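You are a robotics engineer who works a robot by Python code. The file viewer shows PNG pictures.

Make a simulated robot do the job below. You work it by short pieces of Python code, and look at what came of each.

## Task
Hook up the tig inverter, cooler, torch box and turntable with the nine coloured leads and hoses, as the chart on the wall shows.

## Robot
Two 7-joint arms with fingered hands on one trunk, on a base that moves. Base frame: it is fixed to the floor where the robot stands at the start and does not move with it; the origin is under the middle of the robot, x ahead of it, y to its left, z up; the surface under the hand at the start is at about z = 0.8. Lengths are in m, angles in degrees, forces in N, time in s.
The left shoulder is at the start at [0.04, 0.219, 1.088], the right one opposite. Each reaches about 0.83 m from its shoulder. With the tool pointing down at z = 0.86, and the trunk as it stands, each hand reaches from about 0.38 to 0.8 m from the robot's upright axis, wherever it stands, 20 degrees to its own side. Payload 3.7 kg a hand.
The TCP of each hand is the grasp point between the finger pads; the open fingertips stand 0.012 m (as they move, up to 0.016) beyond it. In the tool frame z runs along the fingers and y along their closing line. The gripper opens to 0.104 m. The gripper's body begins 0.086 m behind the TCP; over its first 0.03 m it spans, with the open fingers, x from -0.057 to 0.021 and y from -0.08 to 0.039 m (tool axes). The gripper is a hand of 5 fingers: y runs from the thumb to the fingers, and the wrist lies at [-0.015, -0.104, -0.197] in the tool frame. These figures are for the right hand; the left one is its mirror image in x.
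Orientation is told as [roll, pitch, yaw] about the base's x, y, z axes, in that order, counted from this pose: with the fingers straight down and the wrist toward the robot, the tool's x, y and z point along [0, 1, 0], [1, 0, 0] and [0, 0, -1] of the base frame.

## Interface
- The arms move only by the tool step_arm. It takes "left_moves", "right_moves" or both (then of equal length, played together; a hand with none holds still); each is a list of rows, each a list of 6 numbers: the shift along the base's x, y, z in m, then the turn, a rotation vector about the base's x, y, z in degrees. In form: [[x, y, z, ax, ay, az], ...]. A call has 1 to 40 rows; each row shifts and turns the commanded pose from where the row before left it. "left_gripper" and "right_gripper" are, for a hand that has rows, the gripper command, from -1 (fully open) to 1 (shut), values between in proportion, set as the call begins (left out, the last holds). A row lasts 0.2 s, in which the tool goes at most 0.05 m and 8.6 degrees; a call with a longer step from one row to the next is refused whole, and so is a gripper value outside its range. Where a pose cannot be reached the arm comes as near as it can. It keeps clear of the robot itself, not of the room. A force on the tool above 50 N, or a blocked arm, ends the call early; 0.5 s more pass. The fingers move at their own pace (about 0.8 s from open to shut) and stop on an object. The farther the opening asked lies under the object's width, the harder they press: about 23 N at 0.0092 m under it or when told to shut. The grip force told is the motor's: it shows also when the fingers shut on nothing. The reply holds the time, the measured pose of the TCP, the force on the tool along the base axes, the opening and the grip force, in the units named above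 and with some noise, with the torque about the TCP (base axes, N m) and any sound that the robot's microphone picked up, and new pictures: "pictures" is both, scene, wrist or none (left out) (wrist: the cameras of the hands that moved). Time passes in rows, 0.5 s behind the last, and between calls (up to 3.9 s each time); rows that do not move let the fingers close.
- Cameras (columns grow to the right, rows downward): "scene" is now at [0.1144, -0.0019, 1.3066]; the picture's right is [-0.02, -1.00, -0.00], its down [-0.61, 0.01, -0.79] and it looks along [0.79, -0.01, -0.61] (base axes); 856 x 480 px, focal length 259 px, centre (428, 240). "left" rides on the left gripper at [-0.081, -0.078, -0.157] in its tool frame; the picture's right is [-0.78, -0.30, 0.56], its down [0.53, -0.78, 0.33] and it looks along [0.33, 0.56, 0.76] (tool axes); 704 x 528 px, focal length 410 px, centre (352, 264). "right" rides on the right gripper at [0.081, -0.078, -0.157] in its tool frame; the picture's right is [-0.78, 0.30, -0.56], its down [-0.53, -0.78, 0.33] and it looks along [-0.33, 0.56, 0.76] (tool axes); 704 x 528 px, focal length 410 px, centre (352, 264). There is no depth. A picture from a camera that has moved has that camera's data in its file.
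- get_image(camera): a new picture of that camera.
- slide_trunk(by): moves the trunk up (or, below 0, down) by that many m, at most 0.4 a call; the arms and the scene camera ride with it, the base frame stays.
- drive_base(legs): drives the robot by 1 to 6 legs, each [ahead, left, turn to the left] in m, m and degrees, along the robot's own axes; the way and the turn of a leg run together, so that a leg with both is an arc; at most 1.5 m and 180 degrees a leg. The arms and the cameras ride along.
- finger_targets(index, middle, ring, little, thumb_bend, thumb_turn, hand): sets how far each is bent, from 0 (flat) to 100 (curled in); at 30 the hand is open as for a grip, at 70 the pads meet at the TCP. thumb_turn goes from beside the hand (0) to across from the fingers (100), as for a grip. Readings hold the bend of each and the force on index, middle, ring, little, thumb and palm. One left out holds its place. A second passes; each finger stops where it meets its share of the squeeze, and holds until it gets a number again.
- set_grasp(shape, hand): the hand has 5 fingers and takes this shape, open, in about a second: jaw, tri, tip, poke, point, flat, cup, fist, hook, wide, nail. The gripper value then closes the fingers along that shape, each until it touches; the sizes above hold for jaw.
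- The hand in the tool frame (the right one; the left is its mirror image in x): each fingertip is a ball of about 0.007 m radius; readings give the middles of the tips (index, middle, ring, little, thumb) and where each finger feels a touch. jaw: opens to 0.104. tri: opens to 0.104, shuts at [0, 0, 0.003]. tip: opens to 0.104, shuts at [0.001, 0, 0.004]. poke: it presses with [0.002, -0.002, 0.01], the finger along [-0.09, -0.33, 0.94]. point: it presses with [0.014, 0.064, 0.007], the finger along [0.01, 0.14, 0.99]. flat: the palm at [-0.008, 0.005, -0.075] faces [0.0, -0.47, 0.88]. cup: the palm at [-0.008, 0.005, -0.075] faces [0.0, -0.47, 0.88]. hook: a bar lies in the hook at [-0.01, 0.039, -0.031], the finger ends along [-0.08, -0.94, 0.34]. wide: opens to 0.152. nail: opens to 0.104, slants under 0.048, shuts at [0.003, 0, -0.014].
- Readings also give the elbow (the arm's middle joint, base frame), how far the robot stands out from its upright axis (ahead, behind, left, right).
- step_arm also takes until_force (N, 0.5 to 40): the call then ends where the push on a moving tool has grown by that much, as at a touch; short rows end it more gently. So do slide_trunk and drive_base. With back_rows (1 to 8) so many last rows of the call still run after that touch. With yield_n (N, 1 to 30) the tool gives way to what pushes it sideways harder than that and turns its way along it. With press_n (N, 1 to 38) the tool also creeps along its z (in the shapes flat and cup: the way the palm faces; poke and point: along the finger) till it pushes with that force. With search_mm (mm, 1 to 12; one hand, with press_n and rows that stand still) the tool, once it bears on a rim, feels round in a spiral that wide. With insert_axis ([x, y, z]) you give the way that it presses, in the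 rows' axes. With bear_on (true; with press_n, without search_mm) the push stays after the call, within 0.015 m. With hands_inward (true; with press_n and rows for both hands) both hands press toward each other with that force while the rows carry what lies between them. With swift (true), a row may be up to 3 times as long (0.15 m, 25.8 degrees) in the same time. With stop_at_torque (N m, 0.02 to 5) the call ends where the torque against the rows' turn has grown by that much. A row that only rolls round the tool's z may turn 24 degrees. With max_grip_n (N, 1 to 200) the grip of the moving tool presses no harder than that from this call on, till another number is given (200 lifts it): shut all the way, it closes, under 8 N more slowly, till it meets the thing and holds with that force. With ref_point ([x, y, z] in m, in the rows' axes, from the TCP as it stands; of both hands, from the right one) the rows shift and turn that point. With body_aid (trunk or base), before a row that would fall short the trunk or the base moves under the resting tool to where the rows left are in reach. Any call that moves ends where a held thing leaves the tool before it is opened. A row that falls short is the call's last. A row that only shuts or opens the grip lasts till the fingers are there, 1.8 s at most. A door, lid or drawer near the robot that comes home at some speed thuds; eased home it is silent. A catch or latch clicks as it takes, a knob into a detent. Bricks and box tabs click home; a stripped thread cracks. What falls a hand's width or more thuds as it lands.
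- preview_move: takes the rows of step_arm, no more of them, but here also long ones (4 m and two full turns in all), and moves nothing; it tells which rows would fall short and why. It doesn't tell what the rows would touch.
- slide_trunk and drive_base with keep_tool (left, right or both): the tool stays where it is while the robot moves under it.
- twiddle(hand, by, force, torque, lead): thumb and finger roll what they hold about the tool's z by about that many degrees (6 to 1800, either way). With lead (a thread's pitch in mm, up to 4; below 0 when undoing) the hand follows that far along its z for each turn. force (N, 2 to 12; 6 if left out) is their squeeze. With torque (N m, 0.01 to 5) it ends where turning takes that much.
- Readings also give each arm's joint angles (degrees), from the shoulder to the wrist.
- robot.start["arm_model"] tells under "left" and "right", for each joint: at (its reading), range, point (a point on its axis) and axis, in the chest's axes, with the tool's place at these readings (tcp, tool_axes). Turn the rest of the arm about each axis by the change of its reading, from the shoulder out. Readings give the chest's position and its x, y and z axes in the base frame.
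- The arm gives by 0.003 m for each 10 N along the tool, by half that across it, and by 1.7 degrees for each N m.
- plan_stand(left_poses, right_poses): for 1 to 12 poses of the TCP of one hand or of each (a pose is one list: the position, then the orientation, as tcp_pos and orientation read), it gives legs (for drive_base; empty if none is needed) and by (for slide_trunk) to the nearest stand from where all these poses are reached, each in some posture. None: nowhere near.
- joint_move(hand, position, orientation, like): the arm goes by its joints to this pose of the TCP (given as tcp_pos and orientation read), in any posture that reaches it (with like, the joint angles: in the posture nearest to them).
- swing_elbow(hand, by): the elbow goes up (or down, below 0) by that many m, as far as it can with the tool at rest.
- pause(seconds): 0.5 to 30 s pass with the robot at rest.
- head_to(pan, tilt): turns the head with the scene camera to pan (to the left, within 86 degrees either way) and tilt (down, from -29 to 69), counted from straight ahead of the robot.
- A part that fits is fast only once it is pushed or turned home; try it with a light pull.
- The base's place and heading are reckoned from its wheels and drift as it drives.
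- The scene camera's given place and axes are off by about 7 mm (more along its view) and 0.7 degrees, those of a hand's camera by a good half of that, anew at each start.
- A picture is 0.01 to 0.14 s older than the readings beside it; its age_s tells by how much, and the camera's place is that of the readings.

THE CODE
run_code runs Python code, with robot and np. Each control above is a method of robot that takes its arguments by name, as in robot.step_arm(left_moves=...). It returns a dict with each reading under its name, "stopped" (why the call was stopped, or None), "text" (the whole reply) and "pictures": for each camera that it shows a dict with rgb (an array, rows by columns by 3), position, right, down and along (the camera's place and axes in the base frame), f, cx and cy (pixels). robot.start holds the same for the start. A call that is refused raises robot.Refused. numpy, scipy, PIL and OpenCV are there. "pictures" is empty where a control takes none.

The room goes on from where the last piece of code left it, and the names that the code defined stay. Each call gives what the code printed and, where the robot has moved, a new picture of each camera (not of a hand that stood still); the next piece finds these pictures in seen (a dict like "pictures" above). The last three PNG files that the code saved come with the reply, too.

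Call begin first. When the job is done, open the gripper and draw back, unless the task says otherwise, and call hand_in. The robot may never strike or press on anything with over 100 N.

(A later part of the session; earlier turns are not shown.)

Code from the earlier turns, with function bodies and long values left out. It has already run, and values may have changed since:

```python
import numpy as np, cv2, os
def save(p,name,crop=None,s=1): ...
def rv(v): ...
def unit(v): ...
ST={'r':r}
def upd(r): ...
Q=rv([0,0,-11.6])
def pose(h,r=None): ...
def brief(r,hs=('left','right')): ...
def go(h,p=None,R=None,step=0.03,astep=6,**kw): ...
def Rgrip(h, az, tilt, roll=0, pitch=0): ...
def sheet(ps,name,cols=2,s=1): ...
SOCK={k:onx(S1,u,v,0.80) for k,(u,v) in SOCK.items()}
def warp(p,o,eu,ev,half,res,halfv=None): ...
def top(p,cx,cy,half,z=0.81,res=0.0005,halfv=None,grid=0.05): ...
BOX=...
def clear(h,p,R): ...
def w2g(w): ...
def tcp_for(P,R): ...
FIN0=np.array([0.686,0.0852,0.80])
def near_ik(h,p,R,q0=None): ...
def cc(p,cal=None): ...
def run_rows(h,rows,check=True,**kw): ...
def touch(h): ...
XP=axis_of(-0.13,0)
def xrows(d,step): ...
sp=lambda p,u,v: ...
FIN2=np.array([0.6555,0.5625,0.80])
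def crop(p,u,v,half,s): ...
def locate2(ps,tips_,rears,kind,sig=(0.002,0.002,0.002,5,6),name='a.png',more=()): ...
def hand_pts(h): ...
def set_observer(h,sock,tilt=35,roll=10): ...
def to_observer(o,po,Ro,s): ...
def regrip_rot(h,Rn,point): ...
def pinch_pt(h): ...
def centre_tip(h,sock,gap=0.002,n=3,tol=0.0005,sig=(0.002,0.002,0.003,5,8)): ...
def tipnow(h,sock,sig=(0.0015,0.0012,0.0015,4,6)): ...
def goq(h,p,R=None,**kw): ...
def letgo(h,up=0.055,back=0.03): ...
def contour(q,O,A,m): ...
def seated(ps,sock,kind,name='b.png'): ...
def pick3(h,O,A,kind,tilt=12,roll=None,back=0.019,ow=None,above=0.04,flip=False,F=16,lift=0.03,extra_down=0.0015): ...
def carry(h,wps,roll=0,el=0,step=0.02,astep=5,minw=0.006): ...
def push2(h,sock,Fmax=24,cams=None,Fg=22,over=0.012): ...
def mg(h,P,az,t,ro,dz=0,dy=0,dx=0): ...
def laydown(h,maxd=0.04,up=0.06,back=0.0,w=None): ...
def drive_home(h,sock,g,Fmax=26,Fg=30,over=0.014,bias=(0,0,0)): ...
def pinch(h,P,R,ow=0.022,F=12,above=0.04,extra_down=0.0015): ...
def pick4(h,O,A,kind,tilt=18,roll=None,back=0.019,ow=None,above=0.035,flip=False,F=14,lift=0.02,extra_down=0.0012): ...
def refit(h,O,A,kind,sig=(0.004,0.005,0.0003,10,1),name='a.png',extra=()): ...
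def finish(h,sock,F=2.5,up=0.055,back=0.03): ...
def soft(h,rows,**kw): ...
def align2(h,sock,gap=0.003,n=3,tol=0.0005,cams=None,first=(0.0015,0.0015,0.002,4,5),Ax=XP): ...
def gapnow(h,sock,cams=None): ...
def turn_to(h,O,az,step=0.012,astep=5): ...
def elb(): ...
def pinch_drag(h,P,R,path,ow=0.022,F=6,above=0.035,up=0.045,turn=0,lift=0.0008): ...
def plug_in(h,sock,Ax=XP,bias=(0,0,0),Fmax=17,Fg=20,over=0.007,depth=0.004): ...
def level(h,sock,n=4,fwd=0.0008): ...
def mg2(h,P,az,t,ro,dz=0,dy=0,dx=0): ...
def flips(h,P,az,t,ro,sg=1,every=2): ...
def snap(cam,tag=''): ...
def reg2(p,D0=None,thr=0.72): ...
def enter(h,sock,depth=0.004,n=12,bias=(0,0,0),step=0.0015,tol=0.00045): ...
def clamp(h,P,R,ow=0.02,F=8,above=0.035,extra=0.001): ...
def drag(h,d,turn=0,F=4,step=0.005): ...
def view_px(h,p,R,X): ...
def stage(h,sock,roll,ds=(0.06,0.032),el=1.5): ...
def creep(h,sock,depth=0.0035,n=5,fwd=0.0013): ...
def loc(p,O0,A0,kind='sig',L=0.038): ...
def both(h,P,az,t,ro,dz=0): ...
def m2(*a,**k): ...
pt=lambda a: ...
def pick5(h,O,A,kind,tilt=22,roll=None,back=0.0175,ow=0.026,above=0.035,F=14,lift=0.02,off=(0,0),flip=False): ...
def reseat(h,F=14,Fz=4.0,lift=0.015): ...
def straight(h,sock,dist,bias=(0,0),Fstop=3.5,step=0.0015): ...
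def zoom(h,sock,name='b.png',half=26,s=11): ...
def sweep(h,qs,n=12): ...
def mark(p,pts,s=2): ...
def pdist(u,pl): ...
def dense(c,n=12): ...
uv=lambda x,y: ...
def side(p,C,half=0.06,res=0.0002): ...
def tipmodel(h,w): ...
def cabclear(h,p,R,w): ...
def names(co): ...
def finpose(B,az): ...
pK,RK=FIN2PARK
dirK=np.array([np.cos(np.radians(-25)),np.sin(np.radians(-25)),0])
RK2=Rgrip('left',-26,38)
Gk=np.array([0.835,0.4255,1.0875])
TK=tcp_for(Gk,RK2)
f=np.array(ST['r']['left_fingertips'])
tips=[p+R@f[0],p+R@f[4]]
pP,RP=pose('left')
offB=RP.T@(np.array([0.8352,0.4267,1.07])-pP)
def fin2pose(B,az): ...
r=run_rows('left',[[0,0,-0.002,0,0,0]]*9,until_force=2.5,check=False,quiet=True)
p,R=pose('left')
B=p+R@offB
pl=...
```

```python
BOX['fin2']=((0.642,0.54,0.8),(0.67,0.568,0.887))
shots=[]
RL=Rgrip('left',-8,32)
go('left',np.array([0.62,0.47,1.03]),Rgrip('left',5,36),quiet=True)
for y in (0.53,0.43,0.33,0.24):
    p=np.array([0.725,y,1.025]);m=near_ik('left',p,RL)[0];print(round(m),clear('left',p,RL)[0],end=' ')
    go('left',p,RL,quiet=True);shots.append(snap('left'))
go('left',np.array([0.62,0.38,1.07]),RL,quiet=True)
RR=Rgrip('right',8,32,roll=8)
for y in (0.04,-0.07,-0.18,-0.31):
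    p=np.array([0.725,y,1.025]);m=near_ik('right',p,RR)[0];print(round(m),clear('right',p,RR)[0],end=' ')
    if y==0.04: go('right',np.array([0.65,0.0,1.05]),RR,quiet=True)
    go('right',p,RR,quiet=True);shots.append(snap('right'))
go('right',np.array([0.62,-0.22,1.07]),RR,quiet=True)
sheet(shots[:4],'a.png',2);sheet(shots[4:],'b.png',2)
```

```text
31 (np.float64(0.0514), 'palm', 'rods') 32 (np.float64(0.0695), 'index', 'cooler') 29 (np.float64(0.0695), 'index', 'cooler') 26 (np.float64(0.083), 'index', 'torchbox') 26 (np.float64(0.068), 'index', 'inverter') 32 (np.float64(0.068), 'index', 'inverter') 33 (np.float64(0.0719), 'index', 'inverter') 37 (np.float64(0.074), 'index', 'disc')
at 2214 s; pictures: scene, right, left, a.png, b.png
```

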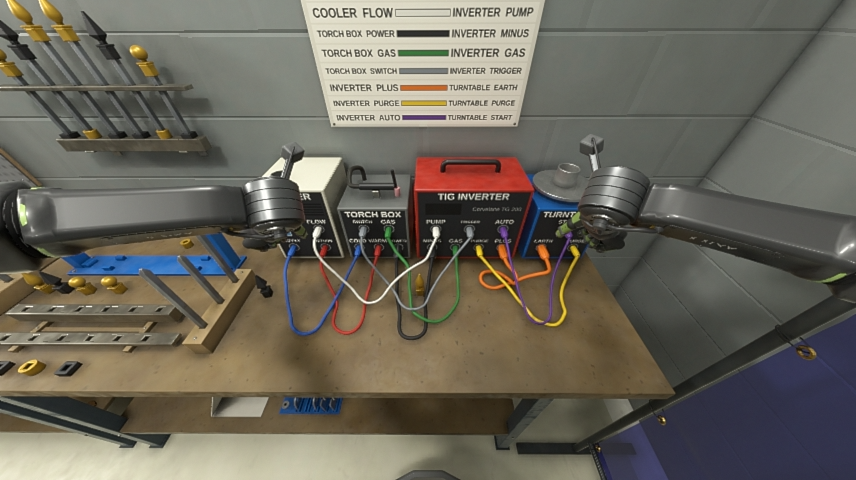

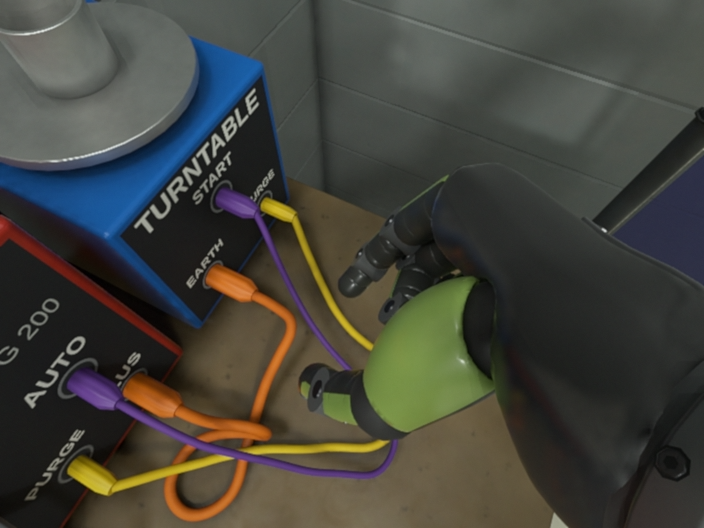

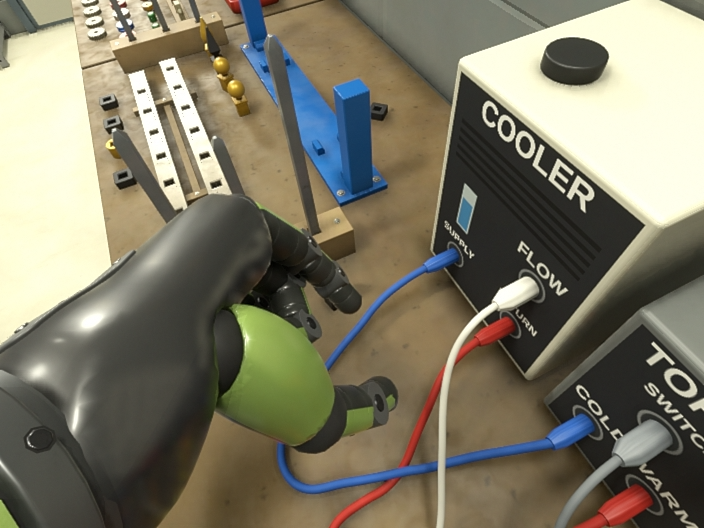

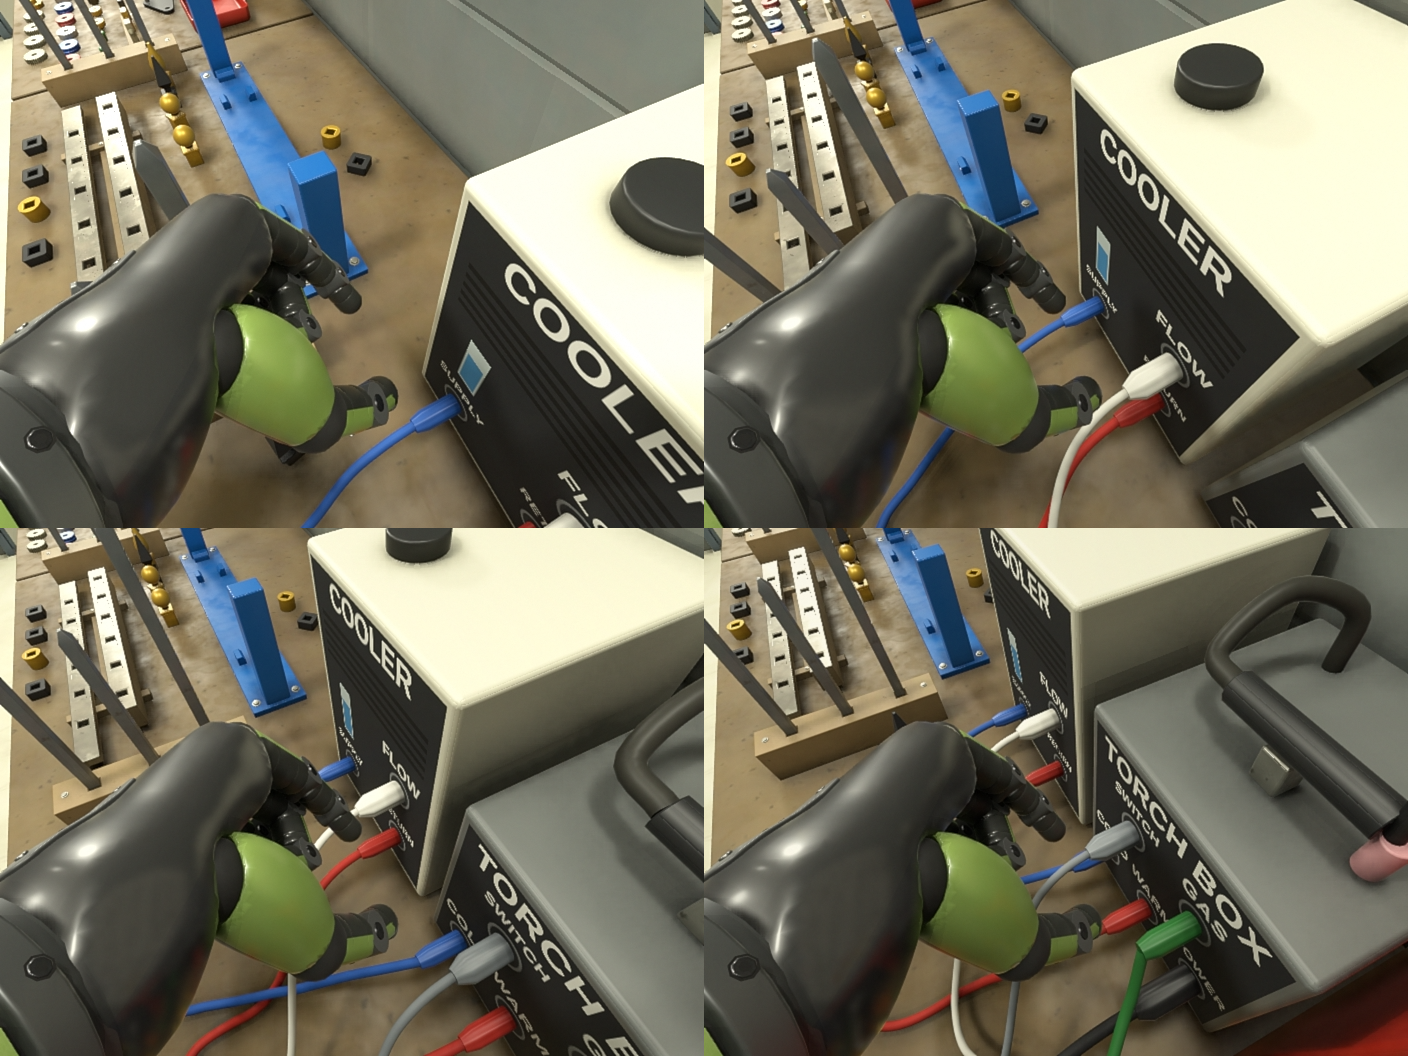

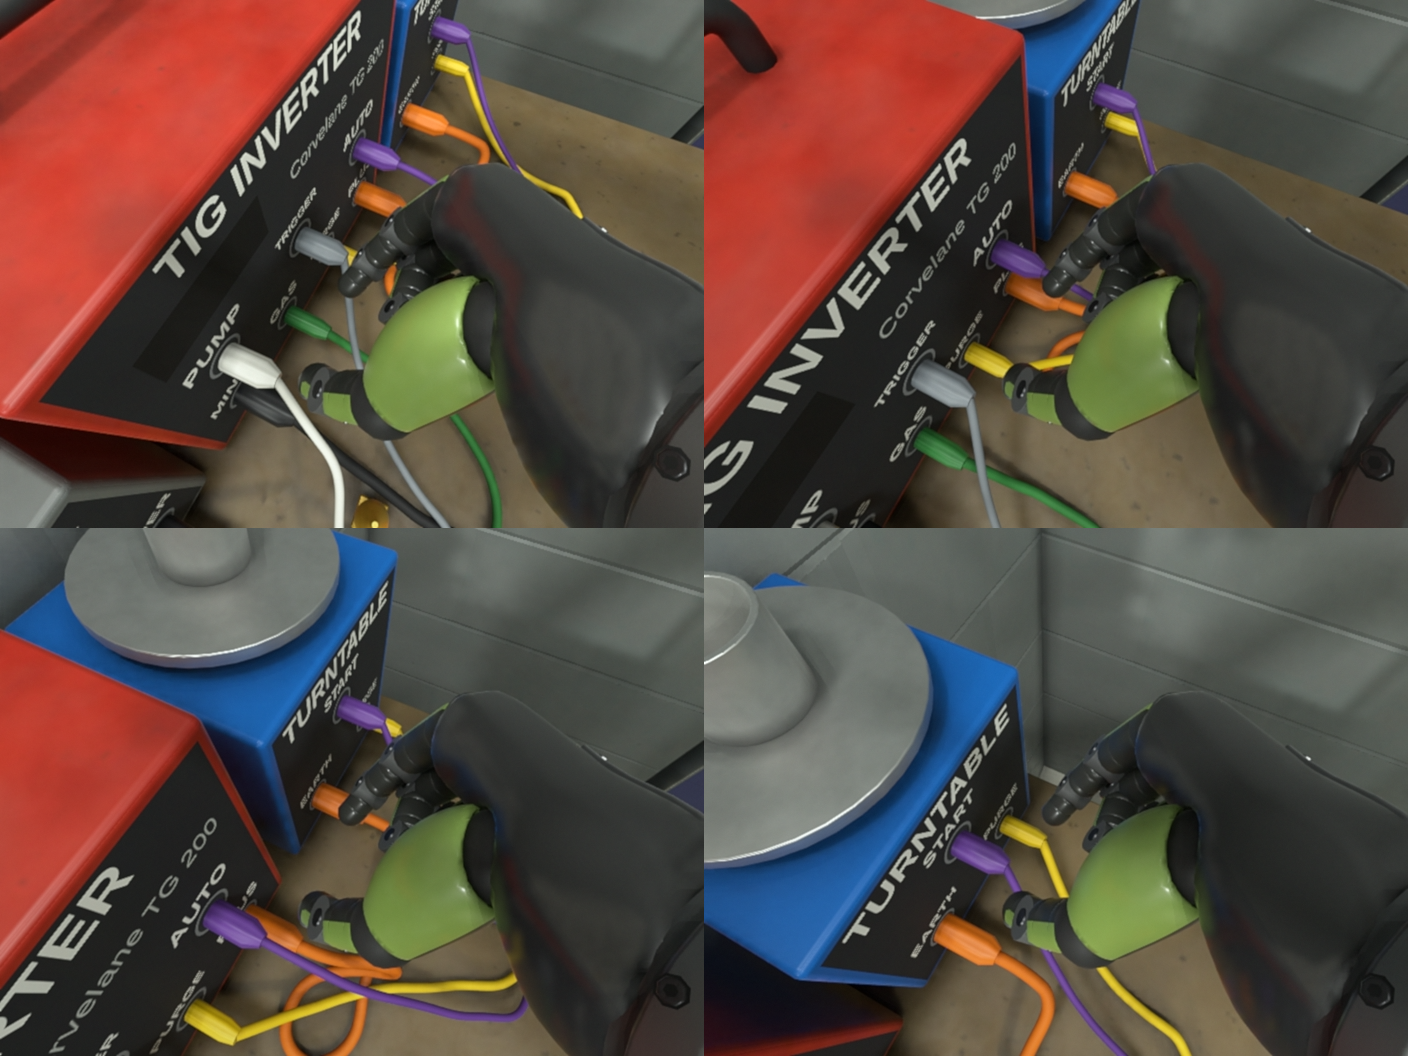

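```python
best=dict(SUPPLY=0,RETURN=2,FLOW=2,COLD=2,WARM=3,POWER=3,SWITCH=3,TGAS=3,PUMP=4,MINUS=4,IGAS=4,TRIG=5,IPURGE=5,AUTO=5,PLUS=4,EARTH=5,START=7,TPURGE=7)
tiles=[]
for s_,i in best.items():
    q=cc(shots[i]);P_=SOCK[s_];c_=np.array(q['position']);v=unit(P_-c_);eu=unit(XP-v*(XP@v));ev=np.cross(v,eu)
    t_=warp(q,tuple(P_-0.014*XP),tuple(eu),tuple(ev),0.034,0.00024,0.026).copy()
    t_=(255*(t_/255.)**0.75).astype(np.uint8);cv2.putText(t_,s_,(4,16),0,0.55,(0,255,255),1);tiles.append(t_)
sheet(tiles,'a.png',5)
st=robot.start['pictures']['scene'];save(st,'b.png',s=1.5)
```

```text
at 2214 s; pictures: a.png, b.png
```

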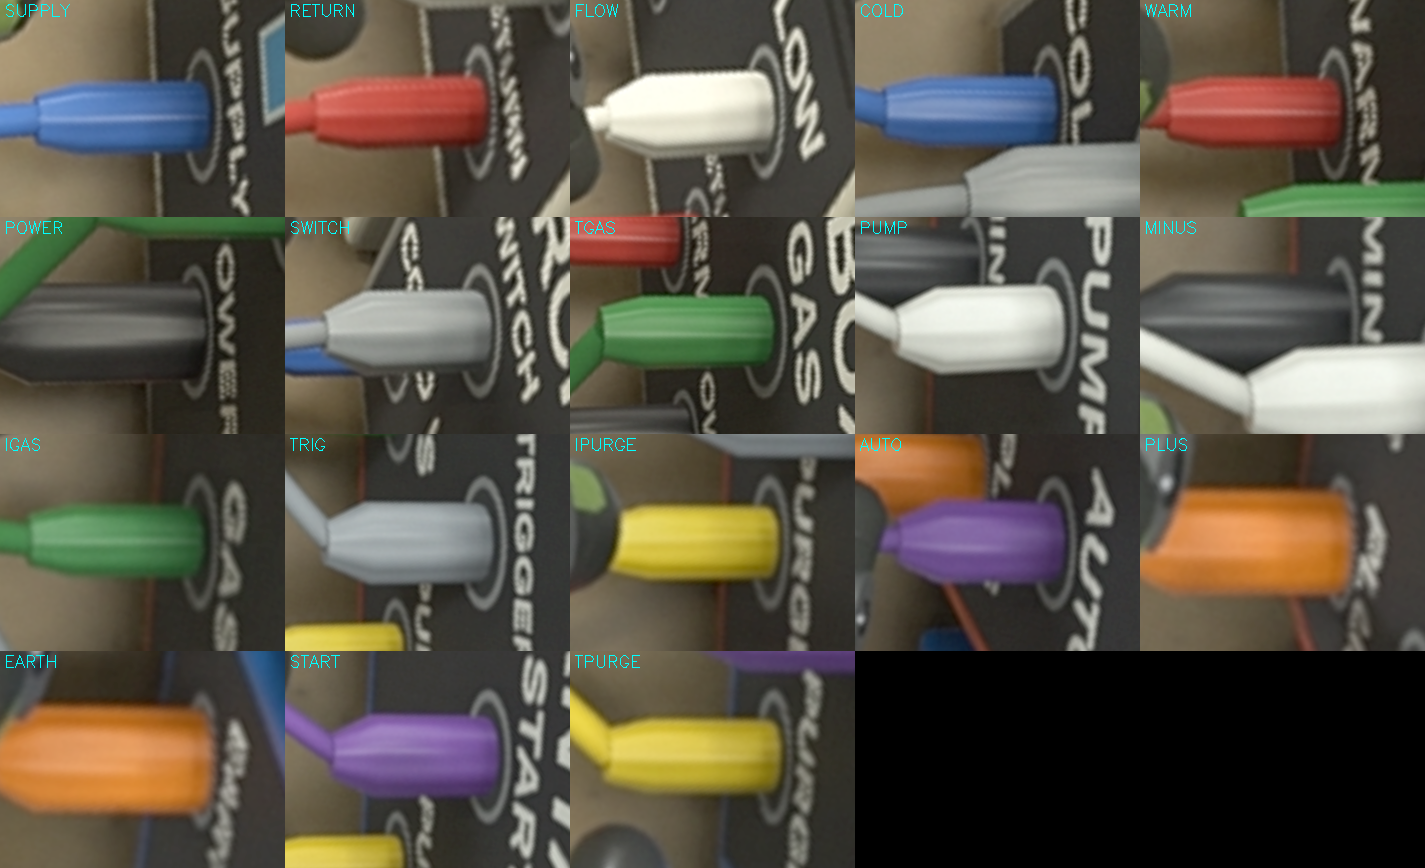

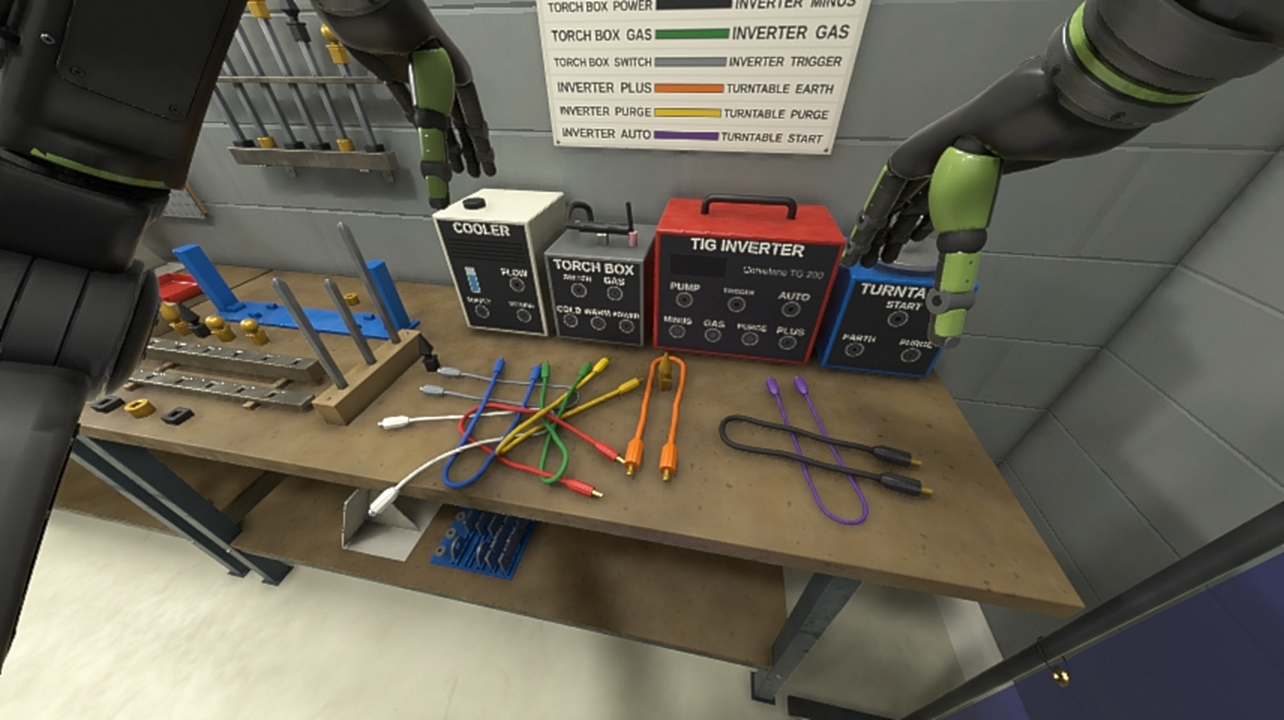

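```python
from scipy.optimize import least_squares
from scipy.spatial.transform import Rotation as RotS
px=dict(SUPPLY=(482,310),RETURN=(524,316),FLOW=(516,284),COLD=(570,320),WARM=(598,323),POWER=(626,326),SWITCH=(578,290),TGAS=(614,293),PUMP=(684,299),TRIG=(737,304),AUTO=(791,309),MINUS=(677,331),IGAS=(713,335),IPURGE=(750,339),PLUS=(787,343),EARTH=(854,350),START=(897,319),TPURGE=(911,355))
c0_=Q.T@np.array(st['position']);M0_=Q.T@np.c_[st['right'],st['down'],st['along']]
def camx(x): return c0_+x[:3],RotS.from_rotvec(x[3:]).as_matrix()@M0_
def resid(x):
    c_,M_=camx(x);o_=[]
    for k_,(u_,v_) in px.items():
        d_=M_.T@(SOCK[k_]-c_);o_+=[st['f']*d_[0]/d_[2]+st['cx']-u_/1.5,st['f']*d_[1]/d_[2]+st['cy']-v_/1.5]
    return np.r_[np.array(o_)/0.4,x[:3]/[0.015,0.015,0.006],x[3:]/0.015]
xs=least_squares(resid,np.zeros(6)).x;c_,M_=camx(xs);print(xs.round(4),np.abs(resid(xs)[:-6]).mean()*0.4)
def pj(P_): d_=M_.T@(np.array(P_)-c_);return st['f']*d_[0]/d_[2]+st['cx'],st['f']*d_[1]/d_[2]+st['cy']
im_=cv2.resize(np.asarray(st['rgb']).copy(),None,fx=8,fy=8,interpolation=cv2.INTER_CUBIC);tl=[]
for F_ in (FIN0,FIN2):
    for z_ in (0,0.087):
        u_,v_=pj(F_+[0,0,z_]);cv2.circle(im_,(int(u_*8),int(v_*8)),4,(0,255,255),1)
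    u_,v_=pj(F_+[0,0,0.04]);tl.append(im_[int(v_*8)-200:int(v_*8)+200,int(u_*8)-200:int(u_*8)+200])
sheet(tl,'a.png',2)
go('left',np.array([0.50,0.40,1.05]),Rgrip('left',-8,40),quiet=True)
go('right',np.array([0.50,-0.22,1.05]),Rgrip('right',8,40,roll=8),quiet=True)
for h_ in ('left','right'): upd(robot.set_grasp(shape='jaw',hand=h_))
upd(robot.step_arm(left_moves=[[0]*6]*3,right_moves=[[0]*6]*3,left_gripper=-1,right_gripper=-1,max_grip_n=200))
upd(robot.head_to(pan=0,tilt=26));upd(robot.pause(seconds=3));brief(ST['r']);save(snap('scene'),'b.png',s=1.6)
```

```text
[ 0.0097 -0.001  -0.0016  0.0019 -0.002   0.0032] 0.21713277131805364
left pos [0.5    0.4006 1.052 ] ori [-40.2   0.   81.8] F [-0.6 -0.1  0.5] T [0.01 0.   0.02] open 0.0965 gf 0.2 elb [0.26 0.59 1.26] q [110, 65, -120, 143, -140, 102, -7]
right pos [ 0.498  -0.2206  1.0508] ori [ 39.8   8.2 -81.9] F [ 0.3 -0.5  0.7] T [-0.    0.02 -0.03] open 0.1023 gf 0.1 elb [ 0.23 -0.43  1.23] q [96, 72, -101, 143, -137, 99, -13]
at 2225 s; pictures: scene, right, left, a.png, b.png
```

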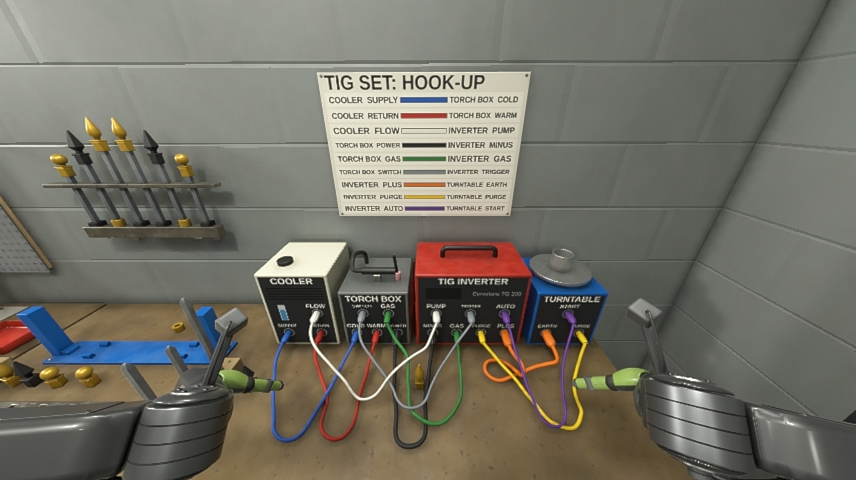

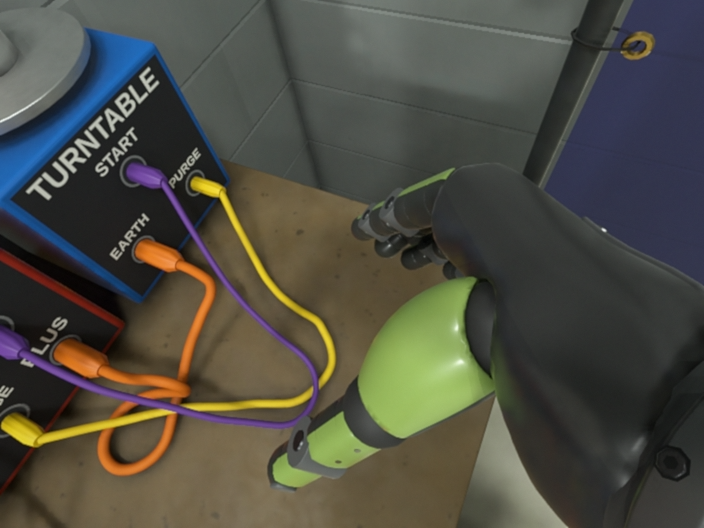

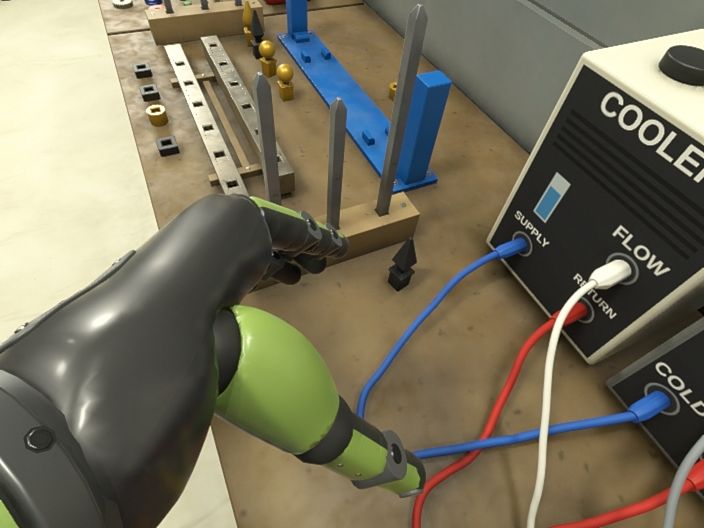

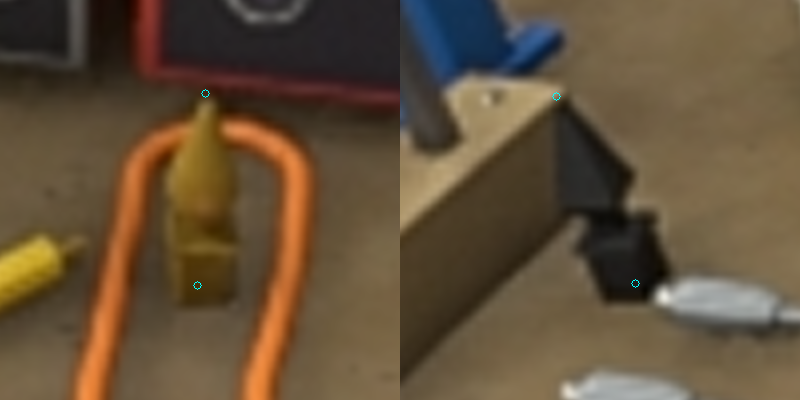

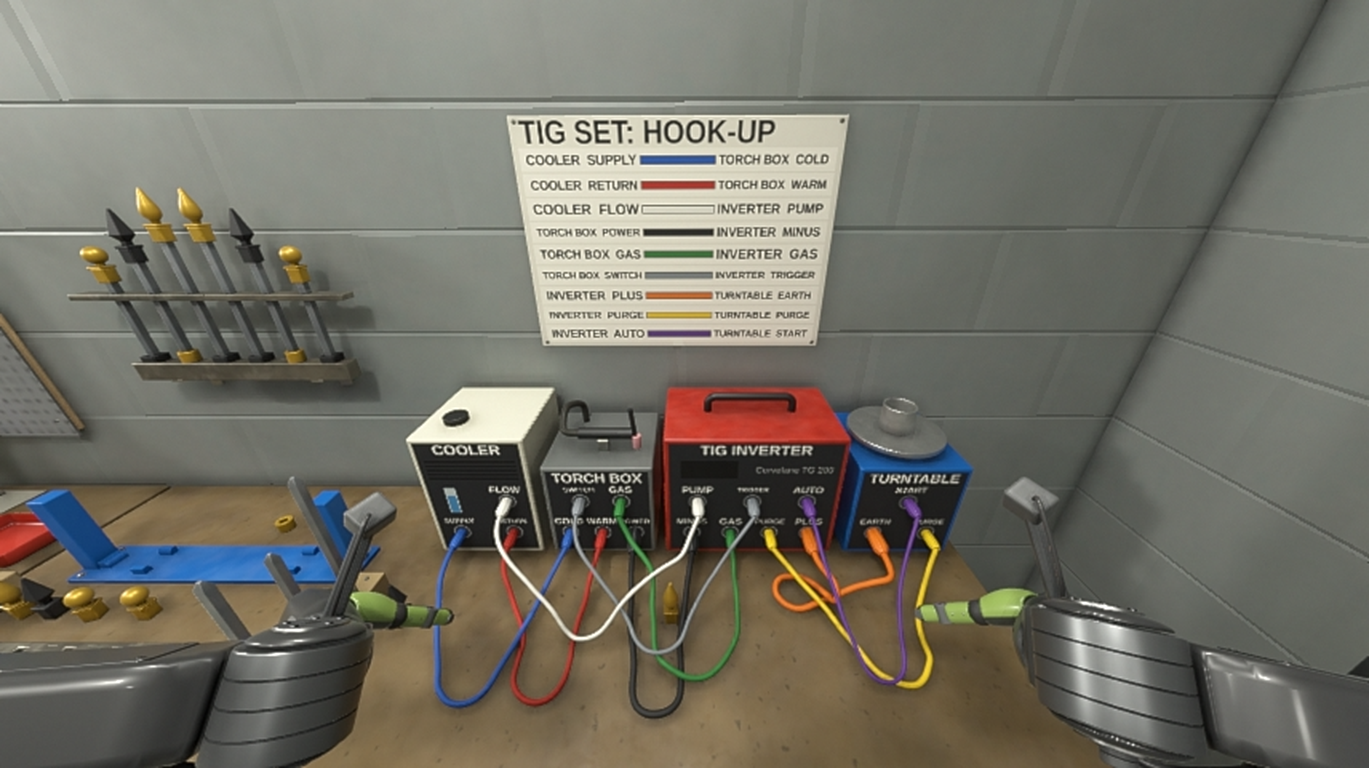

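Request:
hand_in()

```text
Handed in.
```

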